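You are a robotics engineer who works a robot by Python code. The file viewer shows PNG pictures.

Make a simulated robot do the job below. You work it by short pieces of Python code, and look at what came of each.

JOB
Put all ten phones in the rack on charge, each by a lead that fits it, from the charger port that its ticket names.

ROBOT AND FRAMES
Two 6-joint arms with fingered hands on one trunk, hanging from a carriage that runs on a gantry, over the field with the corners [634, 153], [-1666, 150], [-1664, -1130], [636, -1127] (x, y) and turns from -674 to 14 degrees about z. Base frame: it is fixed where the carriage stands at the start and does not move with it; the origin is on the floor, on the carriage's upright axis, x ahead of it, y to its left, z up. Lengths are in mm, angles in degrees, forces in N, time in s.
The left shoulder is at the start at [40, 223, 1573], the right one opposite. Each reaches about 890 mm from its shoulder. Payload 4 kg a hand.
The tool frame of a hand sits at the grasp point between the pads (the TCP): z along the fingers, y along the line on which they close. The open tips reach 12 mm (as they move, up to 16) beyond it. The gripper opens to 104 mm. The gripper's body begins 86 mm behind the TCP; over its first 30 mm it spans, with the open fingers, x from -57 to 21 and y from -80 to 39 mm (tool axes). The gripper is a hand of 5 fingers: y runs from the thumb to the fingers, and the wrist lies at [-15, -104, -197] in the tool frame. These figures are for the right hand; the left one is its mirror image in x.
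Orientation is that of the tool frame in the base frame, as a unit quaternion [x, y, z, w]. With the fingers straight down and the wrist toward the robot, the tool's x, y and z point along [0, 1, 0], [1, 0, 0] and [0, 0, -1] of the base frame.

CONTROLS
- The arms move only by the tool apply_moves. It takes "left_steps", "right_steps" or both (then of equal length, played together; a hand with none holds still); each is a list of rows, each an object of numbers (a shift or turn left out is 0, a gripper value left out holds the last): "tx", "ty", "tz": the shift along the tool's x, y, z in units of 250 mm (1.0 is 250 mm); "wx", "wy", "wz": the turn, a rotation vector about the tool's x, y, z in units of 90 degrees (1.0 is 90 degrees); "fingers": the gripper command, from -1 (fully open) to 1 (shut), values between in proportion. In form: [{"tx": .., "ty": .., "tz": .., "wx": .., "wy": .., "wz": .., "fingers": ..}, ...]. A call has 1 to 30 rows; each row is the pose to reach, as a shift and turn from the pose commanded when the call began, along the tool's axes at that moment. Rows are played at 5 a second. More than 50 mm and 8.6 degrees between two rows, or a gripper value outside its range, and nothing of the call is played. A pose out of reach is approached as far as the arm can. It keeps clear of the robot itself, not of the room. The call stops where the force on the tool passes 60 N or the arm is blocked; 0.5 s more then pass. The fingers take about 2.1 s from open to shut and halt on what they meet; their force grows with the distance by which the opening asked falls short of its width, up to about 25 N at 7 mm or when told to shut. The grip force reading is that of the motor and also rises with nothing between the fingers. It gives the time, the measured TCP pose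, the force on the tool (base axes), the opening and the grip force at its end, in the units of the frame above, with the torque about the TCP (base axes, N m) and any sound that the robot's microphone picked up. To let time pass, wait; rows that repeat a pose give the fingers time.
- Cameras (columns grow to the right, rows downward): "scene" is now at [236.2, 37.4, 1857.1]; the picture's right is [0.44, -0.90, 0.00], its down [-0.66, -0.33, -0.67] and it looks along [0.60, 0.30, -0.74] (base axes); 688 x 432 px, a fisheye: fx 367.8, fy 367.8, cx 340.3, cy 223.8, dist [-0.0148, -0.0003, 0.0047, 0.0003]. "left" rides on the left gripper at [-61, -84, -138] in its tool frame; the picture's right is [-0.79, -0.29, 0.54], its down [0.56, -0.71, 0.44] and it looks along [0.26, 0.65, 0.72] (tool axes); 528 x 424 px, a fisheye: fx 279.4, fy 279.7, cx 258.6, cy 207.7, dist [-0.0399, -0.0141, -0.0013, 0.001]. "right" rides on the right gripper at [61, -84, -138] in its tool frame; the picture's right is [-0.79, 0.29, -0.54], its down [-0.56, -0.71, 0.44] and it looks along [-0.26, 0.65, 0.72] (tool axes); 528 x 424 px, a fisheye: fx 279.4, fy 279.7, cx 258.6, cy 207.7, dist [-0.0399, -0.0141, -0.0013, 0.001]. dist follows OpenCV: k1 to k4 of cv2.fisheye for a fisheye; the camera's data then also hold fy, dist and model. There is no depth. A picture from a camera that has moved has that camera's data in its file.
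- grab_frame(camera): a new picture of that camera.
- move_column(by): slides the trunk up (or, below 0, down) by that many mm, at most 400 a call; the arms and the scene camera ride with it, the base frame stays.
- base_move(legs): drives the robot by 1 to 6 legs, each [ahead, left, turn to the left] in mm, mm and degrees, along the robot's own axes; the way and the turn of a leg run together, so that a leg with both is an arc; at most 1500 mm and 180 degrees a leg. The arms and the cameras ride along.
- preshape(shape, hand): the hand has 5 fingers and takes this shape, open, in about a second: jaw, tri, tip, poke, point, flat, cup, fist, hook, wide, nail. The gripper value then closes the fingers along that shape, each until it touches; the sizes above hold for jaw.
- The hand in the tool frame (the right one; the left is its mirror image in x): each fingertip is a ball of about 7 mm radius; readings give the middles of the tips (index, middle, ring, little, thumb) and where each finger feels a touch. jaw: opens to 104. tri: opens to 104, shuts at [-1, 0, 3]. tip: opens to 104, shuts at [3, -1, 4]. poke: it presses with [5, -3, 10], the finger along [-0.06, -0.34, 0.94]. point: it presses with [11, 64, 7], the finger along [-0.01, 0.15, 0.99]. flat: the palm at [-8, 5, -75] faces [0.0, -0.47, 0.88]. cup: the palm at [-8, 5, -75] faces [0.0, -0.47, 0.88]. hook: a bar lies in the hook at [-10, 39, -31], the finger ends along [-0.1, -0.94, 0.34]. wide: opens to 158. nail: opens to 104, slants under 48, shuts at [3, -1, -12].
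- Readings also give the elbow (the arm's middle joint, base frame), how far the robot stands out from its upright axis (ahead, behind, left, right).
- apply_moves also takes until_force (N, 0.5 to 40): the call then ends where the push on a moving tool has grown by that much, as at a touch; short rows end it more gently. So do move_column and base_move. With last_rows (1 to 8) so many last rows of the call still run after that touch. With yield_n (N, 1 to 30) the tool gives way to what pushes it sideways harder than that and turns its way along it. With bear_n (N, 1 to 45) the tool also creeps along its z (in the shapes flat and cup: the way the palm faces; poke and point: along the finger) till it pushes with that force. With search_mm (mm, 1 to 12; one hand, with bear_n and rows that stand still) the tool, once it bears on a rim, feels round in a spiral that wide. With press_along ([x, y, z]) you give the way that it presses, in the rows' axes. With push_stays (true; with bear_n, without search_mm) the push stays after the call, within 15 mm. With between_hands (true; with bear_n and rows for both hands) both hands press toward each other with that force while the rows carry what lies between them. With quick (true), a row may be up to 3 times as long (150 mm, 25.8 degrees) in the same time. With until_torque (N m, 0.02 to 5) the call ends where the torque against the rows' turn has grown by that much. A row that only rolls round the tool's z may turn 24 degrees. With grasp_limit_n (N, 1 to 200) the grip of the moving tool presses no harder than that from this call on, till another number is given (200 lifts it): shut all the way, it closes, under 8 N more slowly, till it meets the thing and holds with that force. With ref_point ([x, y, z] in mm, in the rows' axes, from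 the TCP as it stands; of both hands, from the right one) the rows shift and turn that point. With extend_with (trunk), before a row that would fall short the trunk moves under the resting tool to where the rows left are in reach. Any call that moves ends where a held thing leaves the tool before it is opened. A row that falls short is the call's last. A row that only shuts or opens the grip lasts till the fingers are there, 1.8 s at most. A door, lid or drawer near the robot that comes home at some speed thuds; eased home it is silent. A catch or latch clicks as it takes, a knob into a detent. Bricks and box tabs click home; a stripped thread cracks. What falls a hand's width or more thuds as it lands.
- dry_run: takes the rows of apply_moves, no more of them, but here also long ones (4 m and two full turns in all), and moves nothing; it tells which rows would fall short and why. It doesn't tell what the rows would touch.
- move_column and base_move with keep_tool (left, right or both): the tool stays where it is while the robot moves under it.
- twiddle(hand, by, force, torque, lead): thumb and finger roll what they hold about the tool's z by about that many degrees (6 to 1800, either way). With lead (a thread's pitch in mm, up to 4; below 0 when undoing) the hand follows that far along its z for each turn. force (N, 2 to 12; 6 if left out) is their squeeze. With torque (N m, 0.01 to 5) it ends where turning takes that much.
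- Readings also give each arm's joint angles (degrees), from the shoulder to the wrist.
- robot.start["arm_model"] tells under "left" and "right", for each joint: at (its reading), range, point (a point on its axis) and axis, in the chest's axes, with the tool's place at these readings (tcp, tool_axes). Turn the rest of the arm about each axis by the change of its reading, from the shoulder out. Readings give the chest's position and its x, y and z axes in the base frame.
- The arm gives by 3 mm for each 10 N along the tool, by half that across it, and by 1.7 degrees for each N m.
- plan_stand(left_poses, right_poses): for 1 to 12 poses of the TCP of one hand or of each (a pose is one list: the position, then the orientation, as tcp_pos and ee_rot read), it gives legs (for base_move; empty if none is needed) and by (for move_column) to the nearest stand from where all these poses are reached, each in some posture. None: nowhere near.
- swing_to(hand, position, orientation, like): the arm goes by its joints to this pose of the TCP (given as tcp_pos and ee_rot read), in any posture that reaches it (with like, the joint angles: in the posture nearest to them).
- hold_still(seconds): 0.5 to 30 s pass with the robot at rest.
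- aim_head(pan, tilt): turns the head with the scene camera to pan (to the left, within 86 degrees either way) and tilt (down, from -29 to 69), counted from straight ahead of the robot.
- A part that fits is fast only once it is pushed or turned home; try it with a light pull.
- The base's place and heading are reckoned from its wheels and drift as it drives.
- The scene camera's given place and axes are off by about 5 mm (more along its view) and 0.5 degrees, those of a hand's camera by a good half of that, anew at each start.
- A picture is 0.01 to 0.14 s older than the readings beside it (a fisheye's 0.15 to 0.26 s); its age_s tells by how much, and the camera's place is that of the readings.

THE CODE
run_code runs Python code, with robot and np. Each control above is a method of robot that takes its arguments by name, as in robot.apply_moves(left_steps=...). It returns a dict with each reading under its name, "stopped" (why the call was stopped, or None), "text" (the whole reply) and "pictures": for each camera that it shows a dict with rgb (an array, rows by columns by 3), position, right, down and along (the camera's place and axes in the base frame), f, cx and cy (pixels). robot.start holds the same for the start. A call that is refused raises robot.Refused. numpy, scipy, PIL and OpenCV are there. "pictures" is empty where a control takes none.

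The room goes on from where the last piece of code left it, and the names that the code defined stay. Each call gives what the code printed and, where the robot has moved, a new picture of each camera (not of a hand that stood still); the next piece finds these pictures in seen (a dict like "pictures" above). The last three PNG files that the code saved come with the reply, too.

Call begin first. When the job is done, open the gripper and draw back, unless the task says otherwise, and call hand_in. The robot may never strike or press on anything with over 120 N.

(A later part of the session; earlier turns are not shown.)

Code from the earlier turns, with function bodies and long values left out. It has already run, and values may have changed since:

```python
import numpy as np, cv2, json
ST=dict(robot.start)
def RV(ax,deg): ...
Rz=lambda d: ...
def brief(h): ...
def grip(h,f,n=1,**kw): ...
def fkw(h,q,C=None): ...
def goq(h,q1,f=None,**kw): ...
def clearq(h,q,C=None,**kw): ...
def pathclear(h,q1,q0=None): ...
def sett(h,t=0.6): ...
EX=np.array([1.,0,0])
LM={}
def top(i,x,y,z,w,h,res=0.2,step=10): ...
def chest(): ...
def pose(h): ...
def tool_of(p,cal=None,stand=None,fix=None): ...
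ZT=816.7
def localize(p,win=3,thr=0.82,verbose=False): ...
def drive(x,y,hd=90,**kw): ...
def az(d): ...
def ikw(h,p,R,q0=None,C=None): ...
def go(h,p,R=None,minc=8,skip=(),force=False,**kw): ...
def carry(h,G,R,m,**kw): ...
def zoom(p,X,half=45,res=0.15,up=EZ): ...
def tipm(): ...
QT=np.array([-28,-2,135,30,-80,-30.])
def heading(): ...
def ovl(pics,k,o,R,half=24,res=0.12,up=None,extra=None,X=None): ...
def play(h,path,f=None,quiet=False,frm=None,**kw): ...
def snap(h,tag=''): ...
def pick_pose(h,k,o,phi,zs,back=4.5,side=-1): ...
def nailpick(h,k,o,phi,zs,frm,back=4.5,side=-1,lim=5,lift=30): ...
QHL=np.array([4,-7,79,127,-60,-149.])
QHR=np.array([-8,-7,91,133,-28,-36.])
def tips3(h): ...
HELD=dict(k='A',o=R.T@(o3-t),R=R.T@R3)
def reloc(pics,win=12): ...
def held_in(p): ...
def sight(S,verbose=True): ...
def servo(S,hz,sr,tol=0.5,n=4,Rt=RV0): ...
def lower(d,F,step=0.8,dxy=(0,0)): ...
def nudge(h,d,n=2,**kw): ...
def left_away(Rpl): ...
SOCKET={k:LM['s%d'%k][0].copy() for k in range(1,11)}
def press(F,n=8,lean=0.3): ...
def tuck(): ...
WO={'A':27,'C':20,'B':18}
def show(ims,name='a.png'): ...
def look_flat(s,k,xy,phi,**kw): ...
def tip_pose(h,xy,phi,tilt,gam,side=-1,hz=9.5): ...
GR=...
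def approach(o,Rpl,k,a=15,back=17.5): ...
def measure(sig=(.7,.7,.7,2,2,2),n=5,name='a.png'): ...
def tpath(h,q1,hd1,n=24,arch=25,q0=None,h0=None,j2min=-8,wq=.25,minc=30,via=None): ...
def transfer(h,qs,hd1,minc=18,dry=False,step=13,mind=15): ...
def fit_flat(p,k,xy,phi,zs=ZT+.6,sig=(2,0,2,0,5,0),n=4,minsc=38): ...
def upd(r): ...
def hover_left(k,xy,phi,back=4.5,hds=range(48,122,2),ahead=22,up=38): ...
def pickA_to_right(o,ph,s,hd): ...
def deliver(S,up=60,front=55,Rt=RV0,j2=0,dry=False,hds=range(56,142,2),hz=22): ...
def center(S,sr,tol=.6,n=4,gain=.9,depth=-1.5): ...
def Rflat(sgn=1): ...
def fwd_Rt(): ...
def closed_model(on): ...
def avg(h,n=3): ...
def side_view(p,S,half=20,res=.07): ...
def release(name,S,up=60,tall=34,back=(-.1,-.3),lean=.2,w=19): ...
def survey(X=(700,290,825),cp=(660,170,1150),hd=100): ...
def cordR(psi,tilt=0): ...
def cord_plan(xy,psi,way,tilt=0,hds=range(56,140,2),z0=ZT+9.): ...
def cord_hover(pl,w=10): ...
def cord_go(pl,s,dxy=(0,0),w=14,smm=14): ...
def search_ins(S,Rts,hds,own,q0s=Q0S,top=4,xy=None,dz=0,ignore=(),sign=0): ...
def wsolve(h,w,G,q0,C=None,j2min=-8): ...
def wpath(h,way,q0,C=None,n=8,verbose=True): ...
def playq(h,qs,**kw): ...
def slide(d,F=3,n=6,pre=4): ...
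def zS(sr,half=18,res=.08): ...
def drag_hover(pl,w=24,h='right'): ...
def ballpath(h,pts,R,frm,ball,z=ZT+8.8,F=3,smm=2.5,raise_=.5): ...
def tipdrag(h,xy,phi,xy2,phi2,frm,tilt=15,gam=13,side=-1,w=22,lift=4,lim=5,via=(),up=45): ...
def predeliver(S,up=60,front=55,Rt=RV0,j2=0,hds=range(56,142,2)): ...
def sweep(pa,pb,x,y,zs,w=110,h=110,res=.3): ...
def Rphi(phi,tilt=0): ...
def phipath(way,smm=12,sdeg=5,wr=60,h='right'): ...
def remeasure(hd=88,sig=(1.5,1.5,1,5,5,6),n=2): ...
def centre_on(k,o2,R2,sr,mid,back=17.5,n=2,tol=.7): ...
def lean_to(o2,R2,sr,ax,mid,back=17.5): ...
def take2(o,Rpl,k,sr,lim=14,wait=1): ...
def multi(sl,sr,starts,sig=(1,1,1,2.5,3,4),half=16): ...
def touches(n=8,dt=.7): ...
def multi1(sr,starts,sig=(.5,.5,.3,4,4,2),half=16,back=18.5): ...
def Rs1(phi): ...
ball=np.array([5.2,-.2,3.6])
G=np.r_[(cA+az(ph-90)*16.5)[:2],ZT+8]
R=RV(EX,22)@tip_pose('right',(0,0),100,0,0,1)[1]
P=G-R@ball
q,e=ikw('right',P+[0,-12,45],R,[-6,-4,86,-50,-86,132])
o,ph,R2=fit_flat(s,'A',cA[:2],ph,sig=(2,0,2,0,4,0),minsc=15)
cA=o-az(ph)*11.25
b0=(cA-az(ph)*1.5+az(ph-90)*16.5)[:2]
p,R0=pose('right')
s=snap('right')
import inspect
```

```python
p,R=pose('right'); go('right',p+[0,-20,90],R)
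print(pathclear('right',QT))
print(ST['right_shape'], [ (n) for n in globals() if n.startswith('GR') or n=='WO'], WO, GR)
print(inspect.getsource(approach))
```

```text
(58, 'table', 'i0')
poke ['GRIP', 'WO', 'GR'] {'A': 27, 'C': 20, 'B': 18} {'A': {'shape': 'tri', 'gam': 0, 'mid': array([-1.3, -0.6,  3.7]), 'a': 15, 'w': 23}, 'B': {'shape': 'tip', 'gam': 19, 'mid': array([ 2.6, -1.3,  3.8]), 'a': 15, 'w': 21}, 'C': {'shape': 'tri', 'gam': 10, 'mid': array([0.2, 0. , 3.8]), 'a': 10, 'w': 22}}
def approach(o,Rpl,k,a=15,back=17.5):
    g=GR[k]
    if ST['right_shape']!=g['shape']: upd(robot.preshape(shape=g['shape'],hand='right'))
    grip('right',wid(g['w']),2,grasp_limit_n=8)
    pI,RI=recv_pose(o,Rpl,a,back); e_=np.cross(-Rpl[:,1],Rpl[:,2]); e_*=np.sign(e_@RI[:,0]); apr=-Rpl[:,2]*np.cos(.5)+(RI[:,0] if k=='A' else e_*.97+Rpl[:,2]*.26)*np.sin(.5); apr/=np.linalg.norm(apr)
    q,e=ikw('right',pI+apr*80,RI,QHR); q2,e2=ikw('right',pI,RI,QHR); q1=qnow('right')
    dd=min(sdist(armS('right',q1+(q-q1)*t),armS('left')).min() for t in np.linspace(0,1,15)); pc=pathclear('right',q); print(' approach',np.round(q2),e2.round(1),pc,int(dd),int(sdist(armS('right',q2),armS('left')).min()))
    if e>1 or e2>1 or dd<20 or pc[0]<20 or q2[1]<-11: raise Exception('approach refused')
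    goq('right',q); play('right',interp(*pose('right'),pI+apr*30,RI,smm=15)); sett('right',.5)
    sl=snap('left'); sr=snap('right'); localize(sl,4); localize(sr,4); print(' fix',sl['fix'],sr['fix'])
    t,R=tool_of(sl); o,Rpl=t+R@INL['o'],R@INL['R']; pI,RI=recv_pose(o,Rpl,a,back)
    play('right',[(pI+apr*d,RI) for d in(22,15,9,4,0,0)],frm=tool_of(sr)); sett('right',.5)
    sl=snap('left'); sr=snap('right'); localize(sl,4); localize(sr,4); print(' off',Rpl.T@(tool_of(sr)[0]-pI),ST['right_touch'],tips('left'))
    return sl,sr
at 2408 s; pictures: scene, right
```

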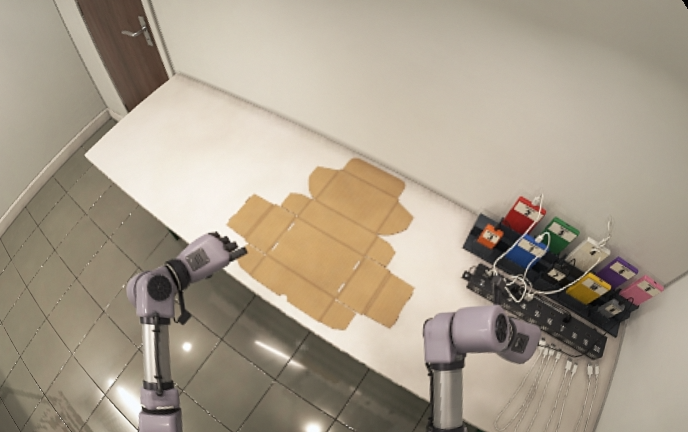

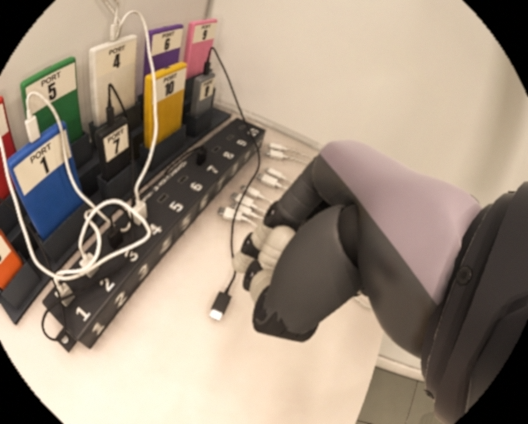

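```python
upd(robot.preshape(shape='tri',hand='right')); tuck(); drive(548,-270,heading())
s=hover_left('A',(627,247),180)
o,ph,R2=look_flat(s,'A',(627,247),180,sig=(3,0,3,0,6,0),minsc=25)
```

```text
drive None [ 546.2  -270.28 1382.5 ] 127.9
 heading None [(18, 'table', 'm'), (34, 'chg', 'i2'), (67, 'A3', 'i2')] [(20, 'table', 'i0'), (46, 'chg', 'i2'), (67, 'A3', 'i2')]
Traceback (most recent call last):
  File "code350", line 2, in <module>
    s=hover_left('A',(627,247),180)
  File "code192", line 9, in hover_left
    C=(chest()[0],Rz(bb[1])); qh,e=ikw('left',Ph+[0,0,45],Rp,bb[2],C)
                     ~~^^^
TypeError: 'NoneType' object is not subscriptable
at 2418 s; pictures: scene, right, left
```

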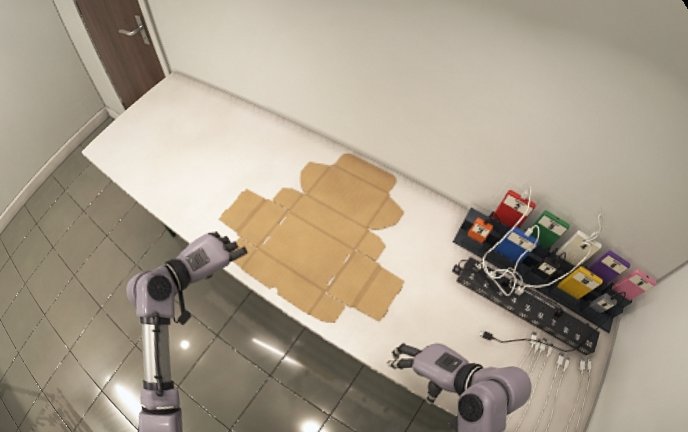

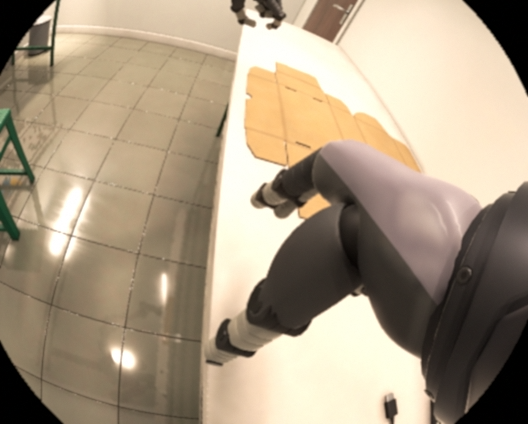

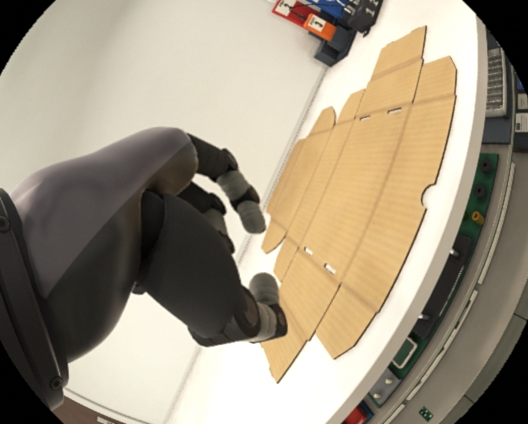

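```python
xy=(627,247);phi=180
o=np.r_[np.array(xy,float)+az(phi)[:2]*11.25,0.]; Pp,Rp=pick_pose('left','A',o,phi,ZT,4.5); Ph=Pp+az(phi)*22+[0,0,38]
c=chest()[0]
for hd in range(46,100,4):
    C=(c,Rz(hd)); out=[]
    for q6 in (-50,40):
        q,e=ikw('left',Pp,Rp,[10,0,80,0,-60,q6],C); q2,e2=ikw('left',Ph,Rp,q,C); out.append((np.round(q),round(float(e),1),round(q2[1],1),clearq('left',q,C)[0]))
    print(hd,out,clearq('right',QT,C)[0])
```

```text
46 [(array([ -5.,  -7.,  88., -40., -65.,  66.]), 0.1, np.float64(-5.1), (-8, 'table', 'i0')), (array([ -5.,  -7.,  88., -40., -65.,  66.]), 0.2, np.float64(-5.1), (-8, 'table', 'i0'))] (37, 'side', 'wrist')
50 [(array([ -2., -10.,  85., -43., -63.,  63.]), 0.0, np.float64(-9.0), (-8, 'table', 'i0')), (array([ -2., -10.,  85., -43., -63.,  63.]), 0.2, np.float64(-9.0), (-8, 'table', 'i0'))] (35, 'side', 'wrist')
54 [(array([  0., -13.,  82., -45., -60.,  61.]), 0.0, np.float64(-12.7), (-8, 'table', 'i0')), (array([  0., -13.,  82., -45., -60.,  61.]), 0.0, np.float64(-12.7), (-8, 'table', 'i0'))] (36, 'side', 'wrist')
58 [(array([  2., -16.,  78., -48., -58.,  59.]), 0.0, np.float64(-16.2), (-8, 'table', 'i0')), (array([  2., -16.,  78., -48., -58.,  59.]), 0.0, np.float64(-16.2), (-8, 'table', 'i0'))] (38, 'side', 'wrist')
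62 [(array([  4., -19.,  75., -51., -56.,  57.]), 0.0, np.float64(-19.6), (-8, 'table', 'i0')), (array([  4., -19.,  75., -51., -56.,  57.]), 0.0, np.float64(-19.6), (-8, 'table', 'i0'))] (42, 'side', 'wrist')
66 [(array([  6., -22.,  71., -53., -54.,  56.]), 0.0, np.float64(-22.8), (-8, 'table', 'i0')), (array([  6., -22.,  71., -53., -54.,  56.]), 0.0, np.float64(-22.8), (-8, 'table', 'i0'))] (47, 'side', 'wrist')
70 [(array([  7., -23.,  67., -56., -51.,  56.]), 20.2, np.float64(-23.0), (-8, 'table', 'i0')), (array([  7., -23.,  67., -56., -51.,  56.]), 20.2, np.float64(-23.0), (-8, 'table', 'i0'))] (54, 'side', 'wrist')
74 [(array([  9., -23.,  64., -59., -49.,  55.]), 51.4, np.float64(-23.0), (-8, 'table', 'i0')), (array([  9., -23.,  64., -59., -49.,  55.]), 51.4, np.float64(-23.0), (-8, 'table', 'i0'))] (63, 'side', 'wrist')
78 [(array([ 10., -23.,  60., -61., -48.,  55.]), 83.2, np.float64(-23.0), (-10, 'table', 't1')), (array([ 10., -23.,  60., -61., -48.,  55.]), 83.2, np.float64(-23.0), (-10, 'table', 't1'))] (73, 'side', 'wrist')
82 [(array([ 11., -23.,  57., -64., -46.,  54.]), 115.9, np.float64(-23.0), (-10, 'table', 'i1')), (array([ 11., -23.,  57., -64., -46.,  54.]), 115.9, np.float64(-23.0), (-10, 'table', 'i1'))] (85, 'side', 'wrist')
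86 [(array([ 11., -23.,  55., -67., -45.,  53.]), 149.6, np.float64(-23.0), (-10, 'table', 'i1')), (array([ 11., -23.,  55., -67., -45.,  53.]), 149.6, np.float64(-23.0), (-10, 'table', 'i1'))] (85, 'table', 'i0')
90 [(array([ 11., -23.,  52., -69., -44.,  52.]), 184.4, np.float64(-23.0), (-10, 'table', 'i1')), (array([ 11., -23.,  52., -69., -44.,  52.]), 184.4, np.float64(-23.0), (-10, 'table', 'i1'))] (84, 'table', 'i0')
94 [(array([ 11., -23.,  51., -72., -43.,  50.]), 220.6, np.float64(-23.0), (-11, 'table', 't2')), (array([ 11., -23.,  51., -72., -43.,  50.]), 220.6, np.float64(-23.0), (-11, 'table', 't2'))] (83, 'table', 't0')
98 [(array([ 10., -23.,  50., -74., -42.,  48.]), 258.5, np.float64(-23.0), (-13, 'table', 't2')), (array([ 10., -23.,  50., -74., -42.,  48.]), 258.5, np.float64(-23.0), (-13, 'table', 't2'))] (82, 'table', 't0')
at 2418 s; pictures: none, as the robot has not moved
```

```python
for yb in(-300,-330,-360):
  for hd in (48,52):
    C=(np.array([544,yb,c[2]]),Rz(hd)); q,e=ikw('left',Pp,Rp,[10,0,80,0,-60,40],C); q2,e2=ikw('left',Ph,Rp,q,C); print(yb,hd,np.round(q),round(float(e),1),round(q2[1],1),clearq('right',QT,C)[0])
```

```text
-300 48 [  0.  -5.  83. -38. -64.  64.] 0.1 -3.7 (38, 'side', 'wrist')
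-300 52 [  3.  -9.  79. -41. -62.  62.] 0.2 -7.7 (38, 'side', 'wrist')
-330 48 [  4.  -2.  79. -36. -64.  64.] 0.1 -0.5 (38, 'side', 'wrist')
-330 52 [  7.  -6.  75. -38. -61.  62.] 0.1 -4.5 (38, 'side', 'wrist')
-360 48 [  8.   0.  74. -33. -63.  64.] 0.1 2.4 (38, 'side', 'wrist')
-360 52 [ 11.  -3.  70. -36. -60.  62.] 0.1 -1.7 (38, 'side', 'wrist')
at 2418 s; pictures: none, as the robot has not moved
```

```python
drive(543,-320,heading())
s=hover_left('A',(627,247),180)
o,ph,R2=look_flat(s,'A',(627,247),180,sig=(3,0,3,0,6,0),minsc=25)
```

```text
drive None [ 544.22 -317.98 1381.5 ] 127.9
 heading (np.float64(16.464492092636444), 48, array([  0.,  -2.,  91., -33., -70.,  59.])) [(18, 'table', 'm'), (34, 'chg', 'i2'), (67, 'A3', 'i2')] [(20, 'table', 'i0'), (46, 'chg', 'i2'), (67, 'A3', 'i2')]
 plan [[41, -40, 936], [166, 116, 936], [170, 44, 936], [316, 150, 936], [300, 126, 925], [467, 183, 925], [430, 207, 906], [616, 214, 906], [594, 247, 894]] (34, 'side', 'wrist') 318 j2 -3
stand [ 1.93 -0.63  0.09] n [11] rms 0.48
 flat A [616.94 247.28 821.2 ] 185.8 [-1.4  -1.13  5.85] [87.  85.2 59.7 58.1]
at 2435 s; pictures: scene, right, left, a.png
```

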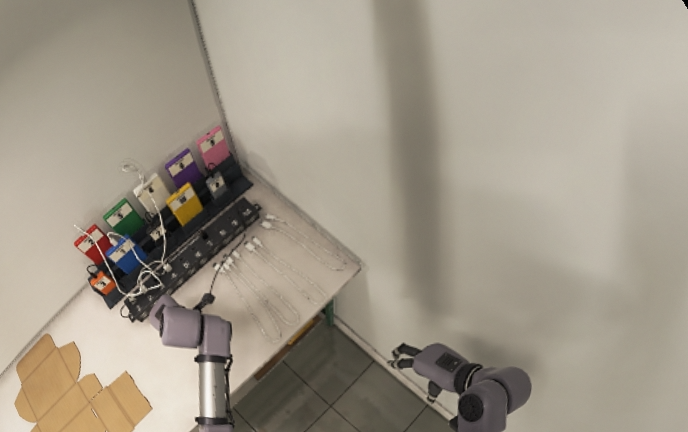

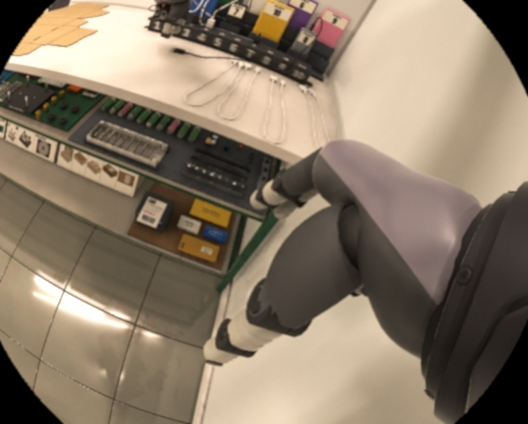

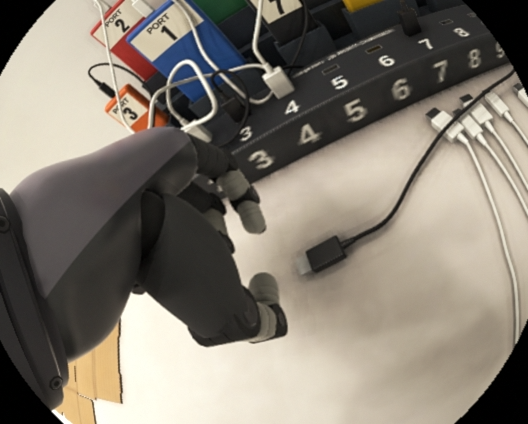

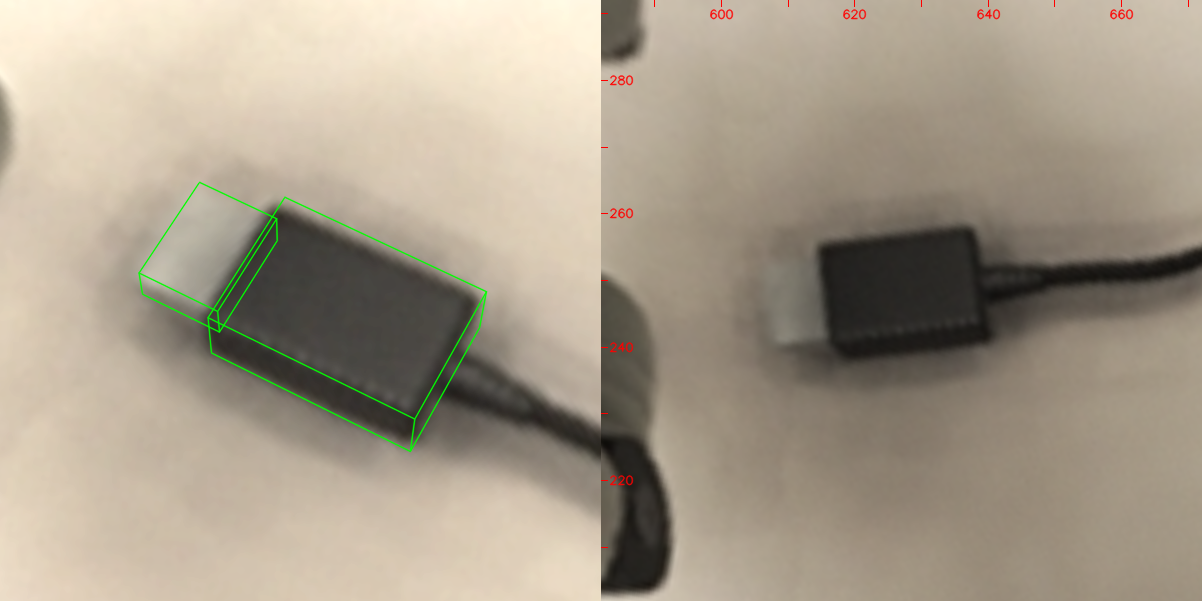

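```python
c=chest()[0]; print(SOCKET[8])
for yb in (c[1],-270):
  for hd in (60,66,72,78,84):
    C=(np.array([c[0],yb,c[2]]),Rz(hd)); p=fkw('left',QHL,C)[0]; print(int(yb),hd,np.round(p),int(np.linalg.norm(p-(np.array(SOCKET[8] if np.ndim(SOCKET[8][0])==0 else SOCKET[8][0])+[0,0,40]))),clearq('right',QHR,C)[0],clearq('left',QHL,C)[0])
```

```text
[882.07 453.42 936.2 ]
-317 60 [ 836.  126. 1017.] 333 (87, 'side', 'i3') (45, 'table', 'wrist')
-317 66 [ 789.  153. 1017.] 316 (80, 'table', 'wrist') (45, 'table', 'wrist')
-317 72 [ 738.  176. 1017.] 315 (65, 'table', 'wrist') (45, 'table', 'wrist')
-317 78 [ 685.  193. 1017.] 329 (55, 'table', 'wrist') (45, 'table', 'wrist')
-317 84 [ 631.  204. 1017.] 355 (49, 'table', 'wrist') (45, 'table', 'wrist')
-270 60 [ 836.  174. 1017.] 286 (68, 'table', 'wrist') (45, 'table', 'wrist')
-270 66 [ 789.  201. 1017.] 272 (55, 'table', 'wrist') (45, 'table', 'wrist')
-270 72 [ 738.  224. 1017.] 274 (47, 'table', 'wrist') (45, 'table', 'wrist')
-270 78 [ 685.  241. 1017.] 292 (44, 'table', 'wrist') (45, 'table', 'wrist')
-270 84 [ 631.  252. 1017.] 324 (44, 'table', 'wrist') (45, 'table', 'wrist')
at 2435 s; pictures: none, as the robot has not moved
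```

```python
R2=pickA_to_right(o,ph,s,78)
```

```text
down [-1.17 -0.44  0.32] True None
 shut 11.4 4.6 ([[-7.2, 10.8, -12.2], [0.2, -15.9, -13.8]], [[-5.0, 6.8, -9.6], [-2.4, -10.8, -11.8]]) []
 lift 10.8 4.9 ([[-7.2, 10.8, -12.2], [0.7, -16.1, -13.0]], [[-4.1, 5.4, -10.9], [-2.4, -10.7, -13.0]])
 plan [[679, 233, 921], [581, 248, 921], [701, 212, 976], [606, 231, 976], [720, 190, 1008], [629, 212, 1008], [685, 193, 1017]] (29, 'side', 'wrist') 159 j2 -7
left: p=[ 685.35  192.49 1016.7 ] F=[-0.5, -1.2, 0.5] w=11.0 gf=5.0 q=[   4.6   -7.1   78.9  126.5  -59.6 -148.8] stop=None ([[-7.2, 10.8, -12.2], [0.0, -16.4, -13.5]], [[-4.9, 5.0, -12.1], [-0.9, -9.4, -13.2]])
stand [0.6  1.07 0.13] n [3, 5] rms 0.3
 inleft [ 1.84 -0.15 -1.58 -5.99 -3.4  -0.19] [108.4 108.4 105.8 101. ]
 square [   4.   -8.   79.  129.  -59. -146.   -6.   -5.   93.  124.  -30.  -28.] [ 2.85 -0.64  8.82]
 approach [ -7.  -5.  93. 126. -30. -29.] 0.0 (68, 'side', 'wrist') 44 1
 fix [ 0.09 -0.53  0.58  0.   -0.11 -0.14] None
 off [0.08 1.08 0.03] None ([[-7.2, 10.8, -12.2], [-0.6, -16.7, -13.2]], [[-4.9, 4.8, -12.1], [-0.9, -10.5, -12.4]])
 fit2 [-0.75 -0.64 -0.13  0.08 -0.93 -4.98] [149.7 149.6 149.1 148.8]
[-0.88 -0.65 -0.13]
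 closed 0.8 7.8 ([[6.4, 7.5, 5.2], [-10.8, 6.8, 3.9], [0.8, -10.5, 2.6]], [[5.5, 3.6, 5.3], [-8.4, 1.2, 4.1], [-0.8, -5.4, 3.1]])
 held 0.1 19.9 ([[5.7, 8.0, 5.3], [-10.8, 6.8, 3.9], [0.8, -10.0, 3.3]], [[6.8, 4.0, 5.3], [-10.0, 2.3, 4.0], [-0.8, -4.7, 2.8]])
 fit2 [ 1.14  1.46  2.15  3.45  3.38 -0.72] [133.5 130.6 129.5 129.1]
 HELD [ 2.23 -1.58 23.07] [0.2  0.06 0.98] [-0.98  0.01  0.2 ] tip [ 4.04 -1.04 31.87]
at 2479 s; pictures: scene, right, left, b.png, a.png
```

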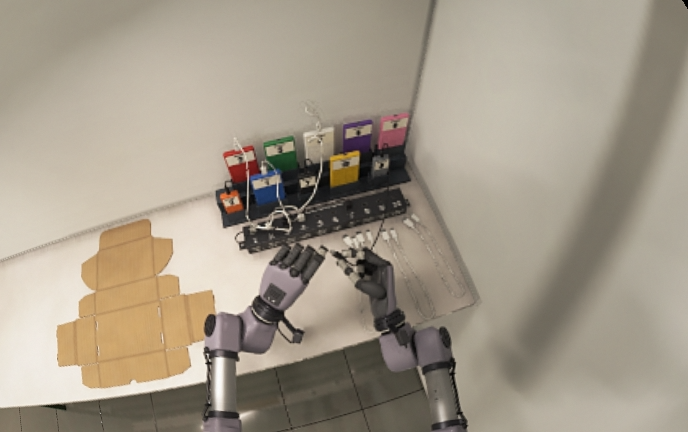

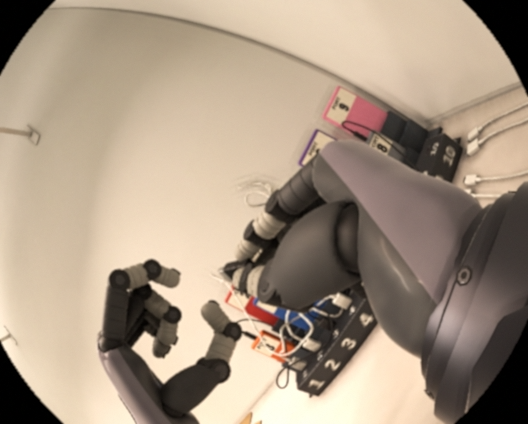

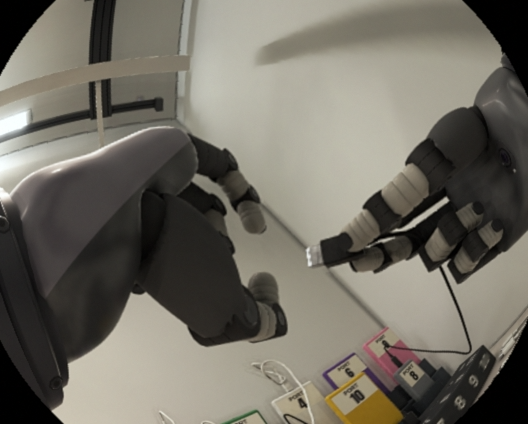

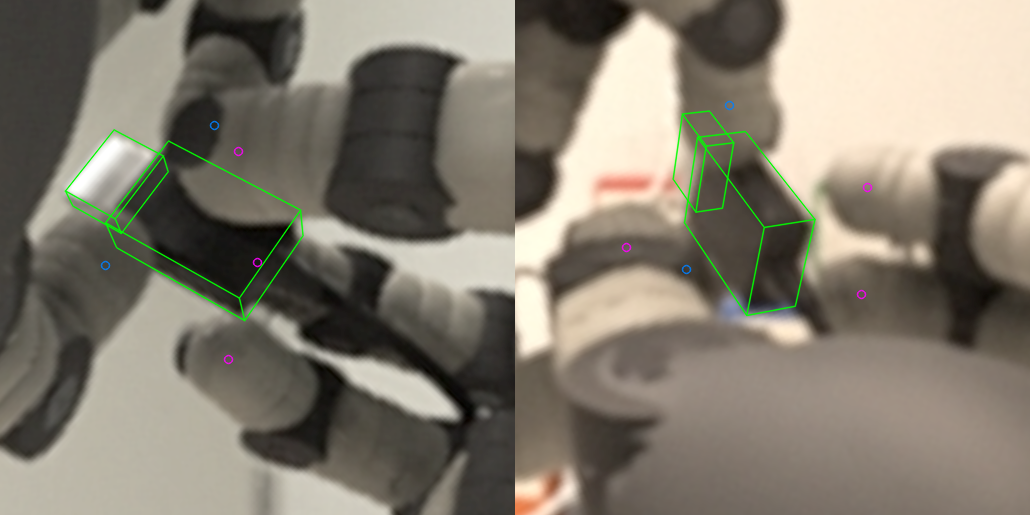

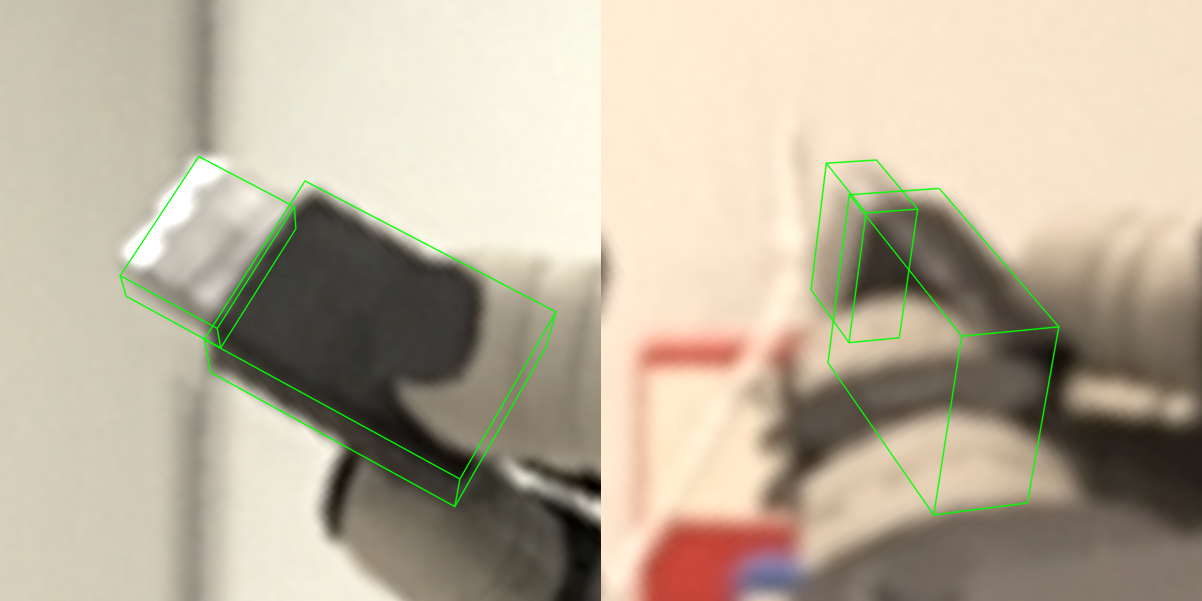

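```python
touches(5,.5); sl,sr=measure((1.2,1.2,1.5,3,4,4))
```

```text
 contacts [[6.1, 3.8, 4.9], [-9.9, 1.9, 4.0], [-1.1, -4.8, 3.0]] tips [[5.7, 8.0, 5.3], [-10.8, 6.8, 3.9], [0.8, -10.0, 3.3]] gf 19.9
 fit2 [  0.24   0.04  -0.09  -1.33  -1.99 -10.59] [150.  148.9 147.4 138.7]
 HELD [ 2.22 -1.83 22.99] [0.23 0.03 0.97] [-0.96  0.2   0.22] tip [ 4.32 -1.53 31.73]
at 2481 s; pictures: scene, a.png
```

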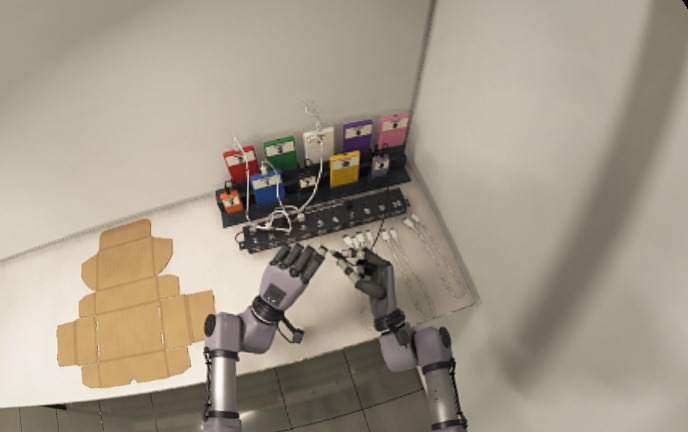

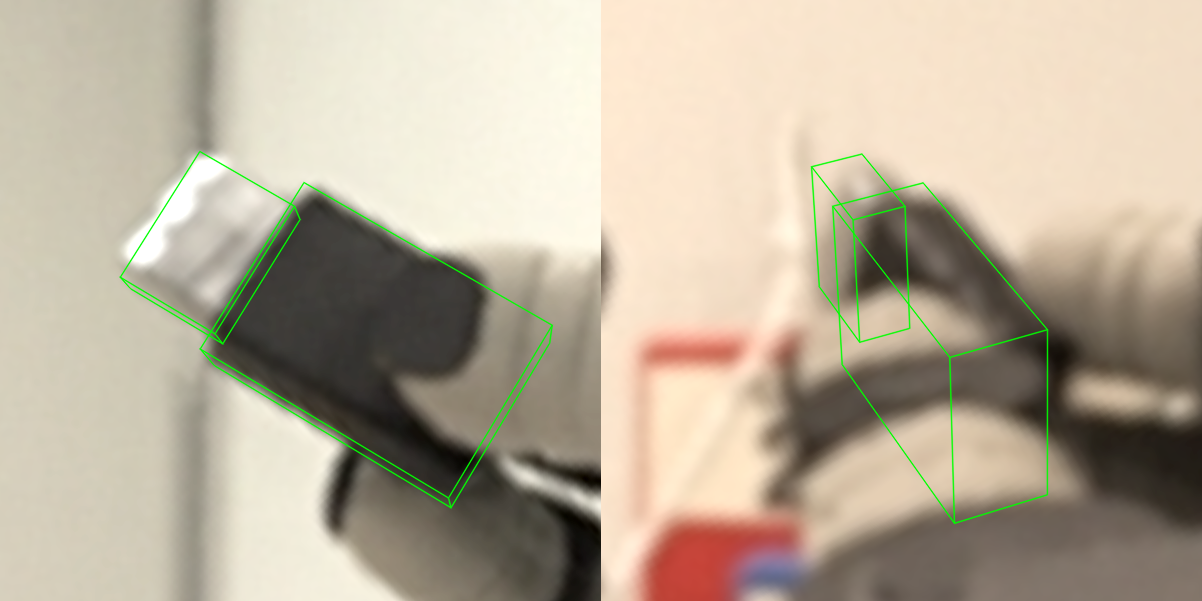

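```python
res=multi(sl,sr,[(np.zeros(3),0,0,11),(np.array([0,.8,0]),0,0,18),(np.array([0,1.,0]),0,0,25)],sig=(1,1,1,2.5,3,2.5),half=18)
```

```text
146.6 [ 2.11 -1.97 23.04] [0.23 0.03 0.97] [-0.96  0.15  0.22]
138.8 [ 2.3  -1.62 22.92] [0.22 0.02 0.97] [-0.97 -0.07  0.22]
131.5 [ 2.19 -1.7  23.  ] [0.22 0.01 0.97] [-0.97 -0.12  0.22]
at 2481 s; pictures: a.png
```

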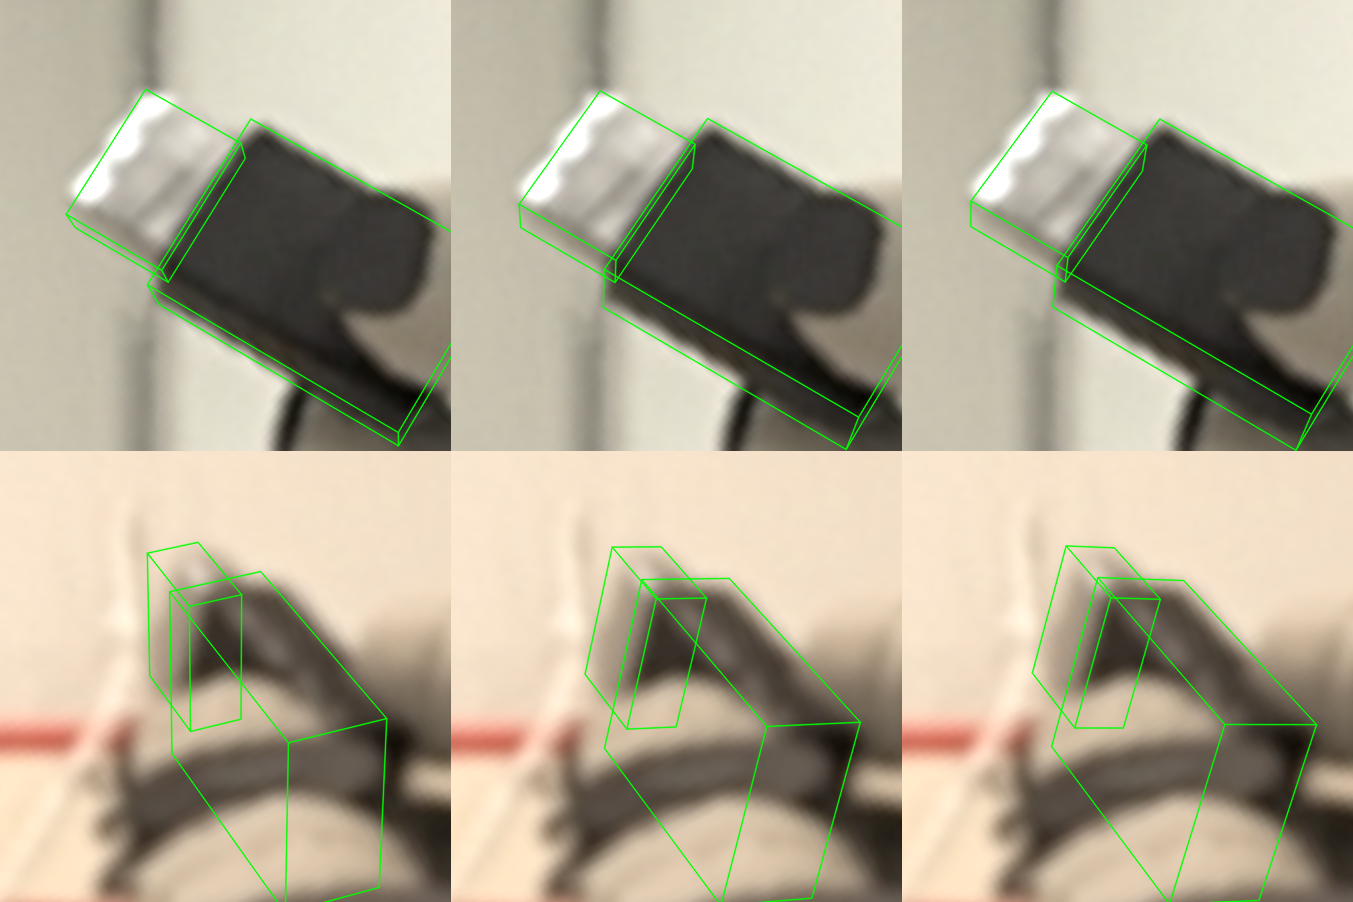

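```python
HELD.update(o=res[1][0]+np.array([0,.1,0]),R=res[1][1]@Rz(1)); left_away(R2)
S=LM['p8'][0].copy(); print(S)
sr,Rn=predeliver(S)
```

```text
[812.27 372.77 858.52]
 heading (np.float64(4.0), 96, array([ 25.,   2.,  87., -10., -76.,  -4.])) [(18, 'ph10', 'i2'), (33, 'ph8', 'l'), (36, 'A7', 'm'), (41, 'rack', 'i2')]
 plan [[764, 200, 1007], [681, 227, 1007], [827, 266, 989], [733, 303, 989], [809, 319, 982]] (20, 'side', 'wrist') 198 j2 -4
stand [-0.46 -0.97  0.09] n [12] rms 0.26
right: p=[805.12 318.42 982.87] F=[0.3, 0.1, 0.1] w=0.1 gf=19.4 q=[ 25.2   1.6  87.   -9.6 -75.7  -4.3] stop=None ([[5.7, 8.0, 5.3], [-10.8, 6.8, 3.9], [0.6, -8.1, 2.6]], [[6.6, 3.6, 4.8], [-10.0, 2.0, 2.9], [-0.8, -4.9, 3.3]])
at 2495 s; pictures: scene, right, left
```

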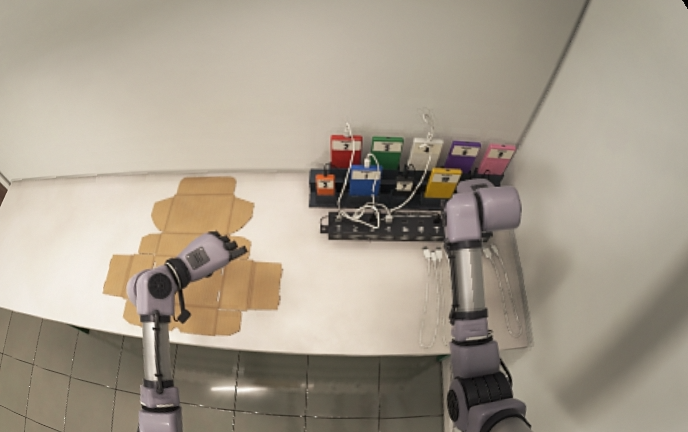

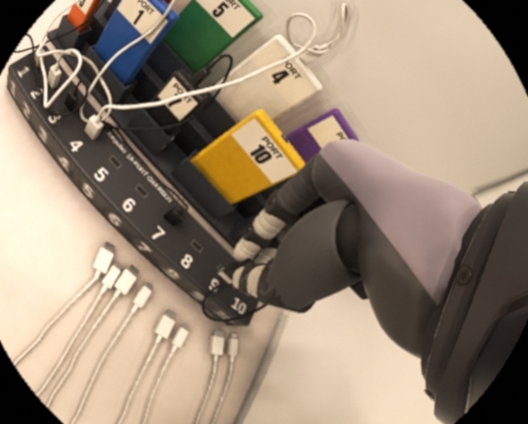

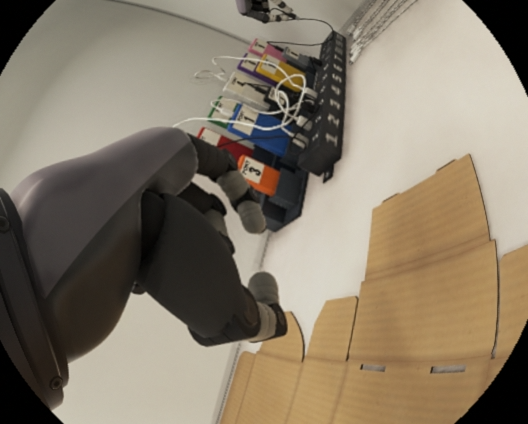

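```python
carry('right',S+[0,-6,44],Rn,tipm(),minc=3); carry('right',S+[0,0,22],Rn,tipm(),minc=0); sr,e=sight(S); print(brief('right'),tips3('right'))
sr=servo(S,3,sr,tol=.5,n=3)
```

```text
tip-socket [ 0.26 -0.33 20.14] tilt [-0.44  0.08 -0.38]
right: p=[809.82 373.53 911.06] F=[-0.1, -0.3, -0.2] w=0.1 gf=19.9 q=[ 33.9   2.3  59.  -10.4 -57.1  -0.8] stop=None ([[5.7, 8.0, 5.3], [-10.8, 6.8, 3.9], [0.6, -8.1, 2.6]], [[4.7, 4.5, 4.9], [-9.0, 2.3, 3.4], [-1.2, -4.9, 3.0]])
 tip-socket [ 1.   -0.3   4.13] tilt [0.06 0.12 0.14]
 tip-socket [-0.45  0.73  2.73] tilt [ 0.08 -0.37  0.15]
 tip-socket [0.72 0.09 2.94] tilt [0.04 0.13 0.15]
at 2500 s; pictures: scene, right
```

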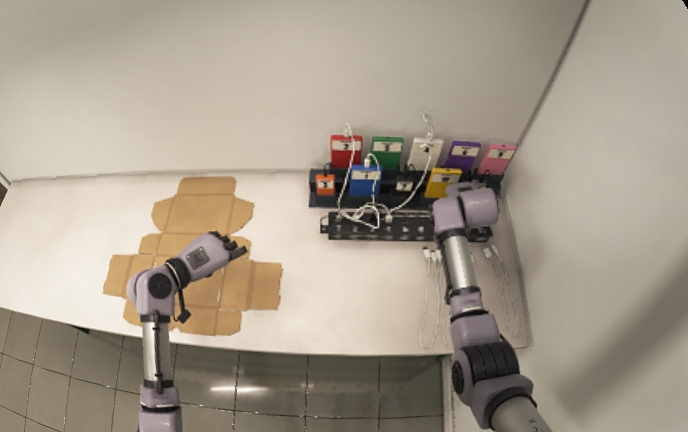

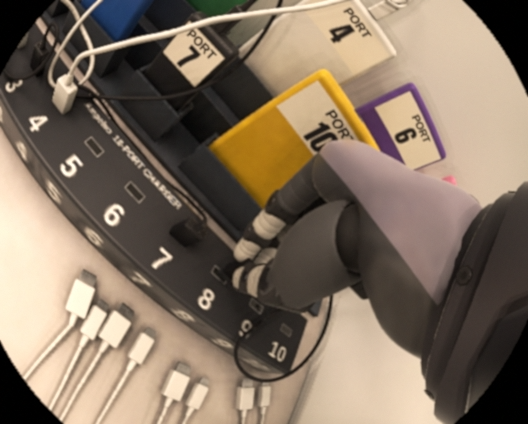

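```python
lower(11,3,dxy=(-.5,0)); sr,e=sight(S); o_,R_=held_in(sr); show([ovl([sr],'A',o_,R_,24,.08,X=S),zoom(sr,S,24,.08)[0]])
```

```text
 lower [-1.6   1.08 -3.  ] F [0.6, 0.9, 1.9] ['stopped in row 8 (right hand): the force on the tool changed by as much as was asked; the '] {}
 tip-socket [ 0.11  0.63 -0.27] tilt [0.04 0.08 0.13]
at 2503 s; pictures: scene, right, a.png
```

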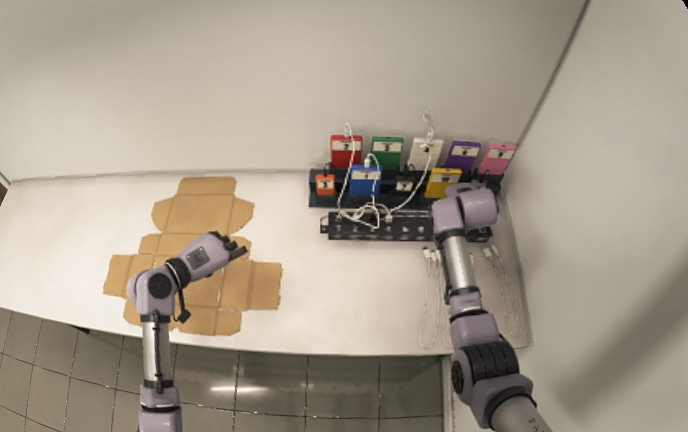

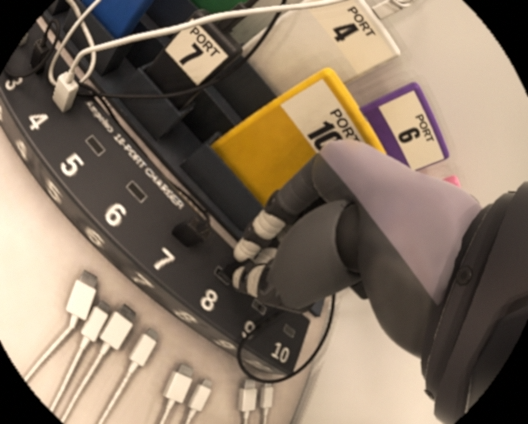

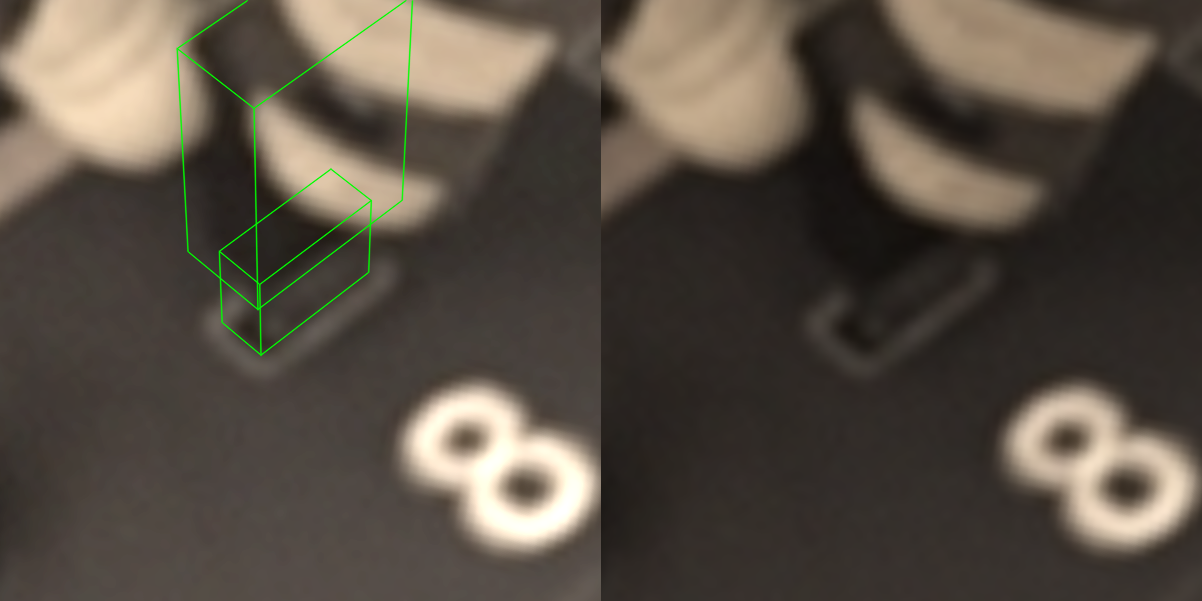

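```python
a=avg('right',6) if False else None
ims=[]
for i in range(6):
    p=snap('right'); p['fix']=sr['fix']; ims.append(zoom(p,S,14,.04)[0].astype(float))
m=np.mean(ims,0); m=np.clip((m-10)*3.2,0,255).astype(np.uint8); show([m])
```

```text
at 2503 s; pictures: a.png
```

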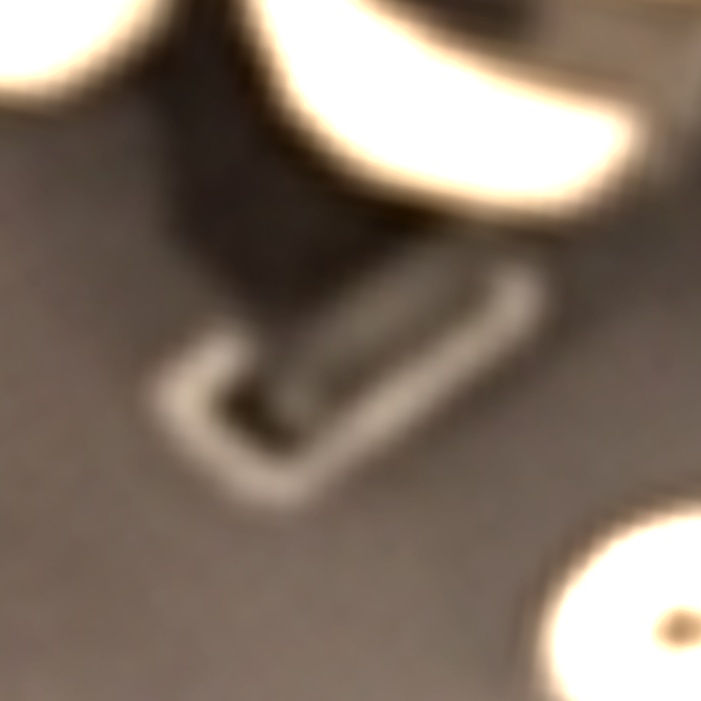

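```python
nudge('right',[-.9,-.6,0],n=1); sr,e=sight(S); lower(5,3); sr,e=sight(S)
def zenh(sr,S,half=14,res=.04,n=5,g=3.2):
    ims=[]
    for i in range(n):
        p=snap('right'); p['fix']=sr['fix']; ims.append(zoom(p,S,half,res)[0].astype(float))
    return np.clip((np.mean(ims,0)-10)*g,0,255).astype(np.uint8)
show([zenh(sr,S)]); print(brief('right'),tips3('right'))
```

```text
tip-socket [-1.23  0.12 -0.24] tilt [0.21 0.06 0.15]
 lower [ 0.4   2.1  -0.01] F [0.2, 2.5, 0.9] ['stopped in row 6 (right hand): the force on the tool changed by as much as was asked; the '] {}
 tip-socket [-0.96 -0.28 -1.6 ] tilt [0.19 0.11 0.15]
right: p=[809.22 376.   889.54] F=[-0.6, 1.5, -0.8] w=0.1 gf=19.9 q=[ 33.5   2.2  55.4 -10.8 -52.5  -0.3] stop=None ([[5.7, 8.0, 5.3], [-10.1, 5.4, 3.9], [0.6, -8.1, 2.6]], [[5.3, 4.3, 4.5], [-8.6, 2.3, 3.6], [-1.6, -5.5, 2.6]])
at 2507 s; pictures: scene, a.png
```

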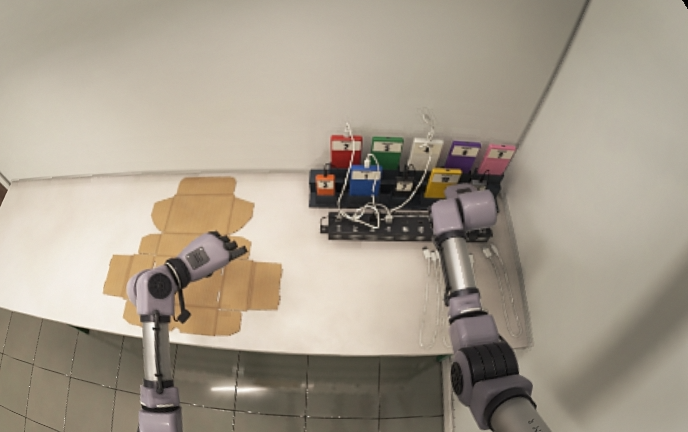

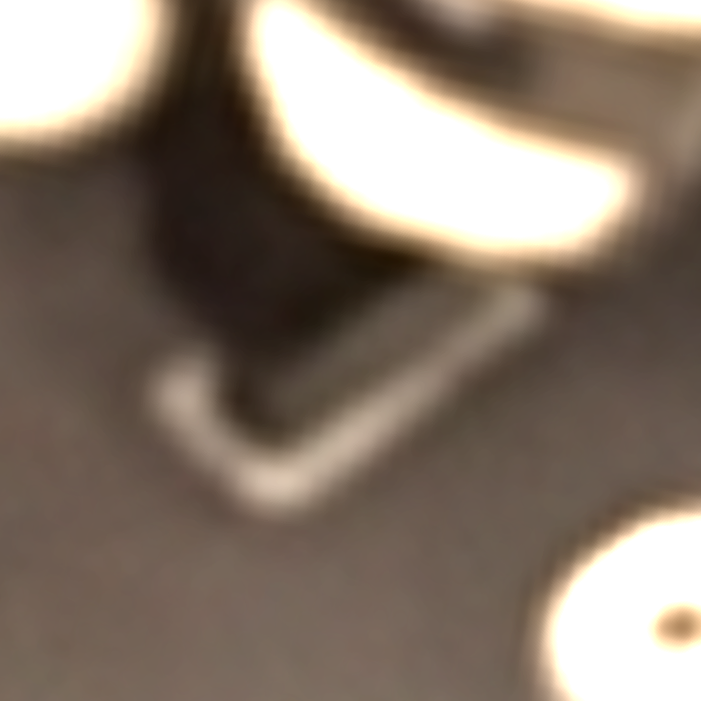

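```python
grip('right',1,2,grasp_limit_n=22); press(16.5); sr,e=sight(S); print(tips3('right'))
```

```text
!! heard snap at 2509.0
 press 16.5 [-0.59 -1.55 -8.7 ] F [-1.1, 1.3, 14.2] ['heard: snap']
 tip-socket [-0.41 -0.08 -9.97] tilt [0.9  0.11 0.2 ]
([[5.7, 8.0, 5.3], [-10.1, 5.4, 3.9], [0.5, -8.7, 2.9]], [[5.6, 3.6, 4.5], [-10.3, 2.3, 4.4], [-1.1, -4.8, 2.8]])
at 2510 s; pictures: scene, right
```

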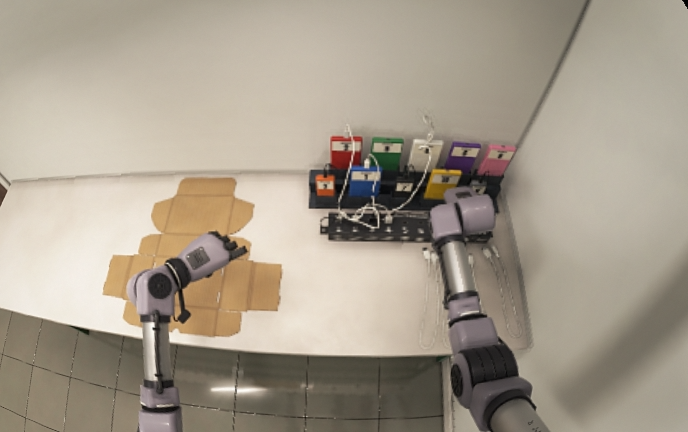

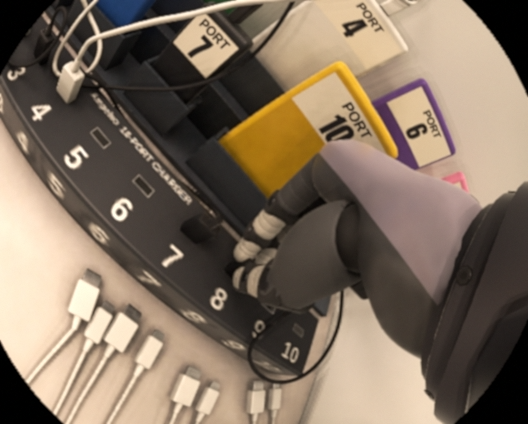

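```python
press(19.5,n=4); sr,e=sight(S); s=release('A8',S,up=70); p,R=pose('right'); go('right',p+[-15,-60,30],R); sett('right',.6); s=snap('right'); reloc([s])
show([zoom(s,S+[0,0,10],45,.15)[0],top(s,840,340,858.5,220,160,.3,20)])
```

```text
press 19.5 [-0.2  0.4 -0.5] F [-1.1, 0.6, 18.9] []
 tip-socket [ -0.53   0.43 -10.46] tilt [1.01 0.05 0.18]
 unloaded [-0.9  5.5  2.9] 3
 open [-0.2, 0.4, 0.0] ([[6.7, 17.0, 4.4], [-10.0, 16.7, 4.4], [0.3, -17.4, 3.8]], None)
right: p=[804.24 358.66 947.5 ] F=[0.0, 0.1, 0.1] w=20.4 gf=0.0 q=[ 30.8   1.9  71.  -10.  -65.3  -2.2] stop=None None
stand [ 0.27 -0.38  0.06] n [10] rms 0.29
at 2523 s; pictures: scene, right, a.png
```

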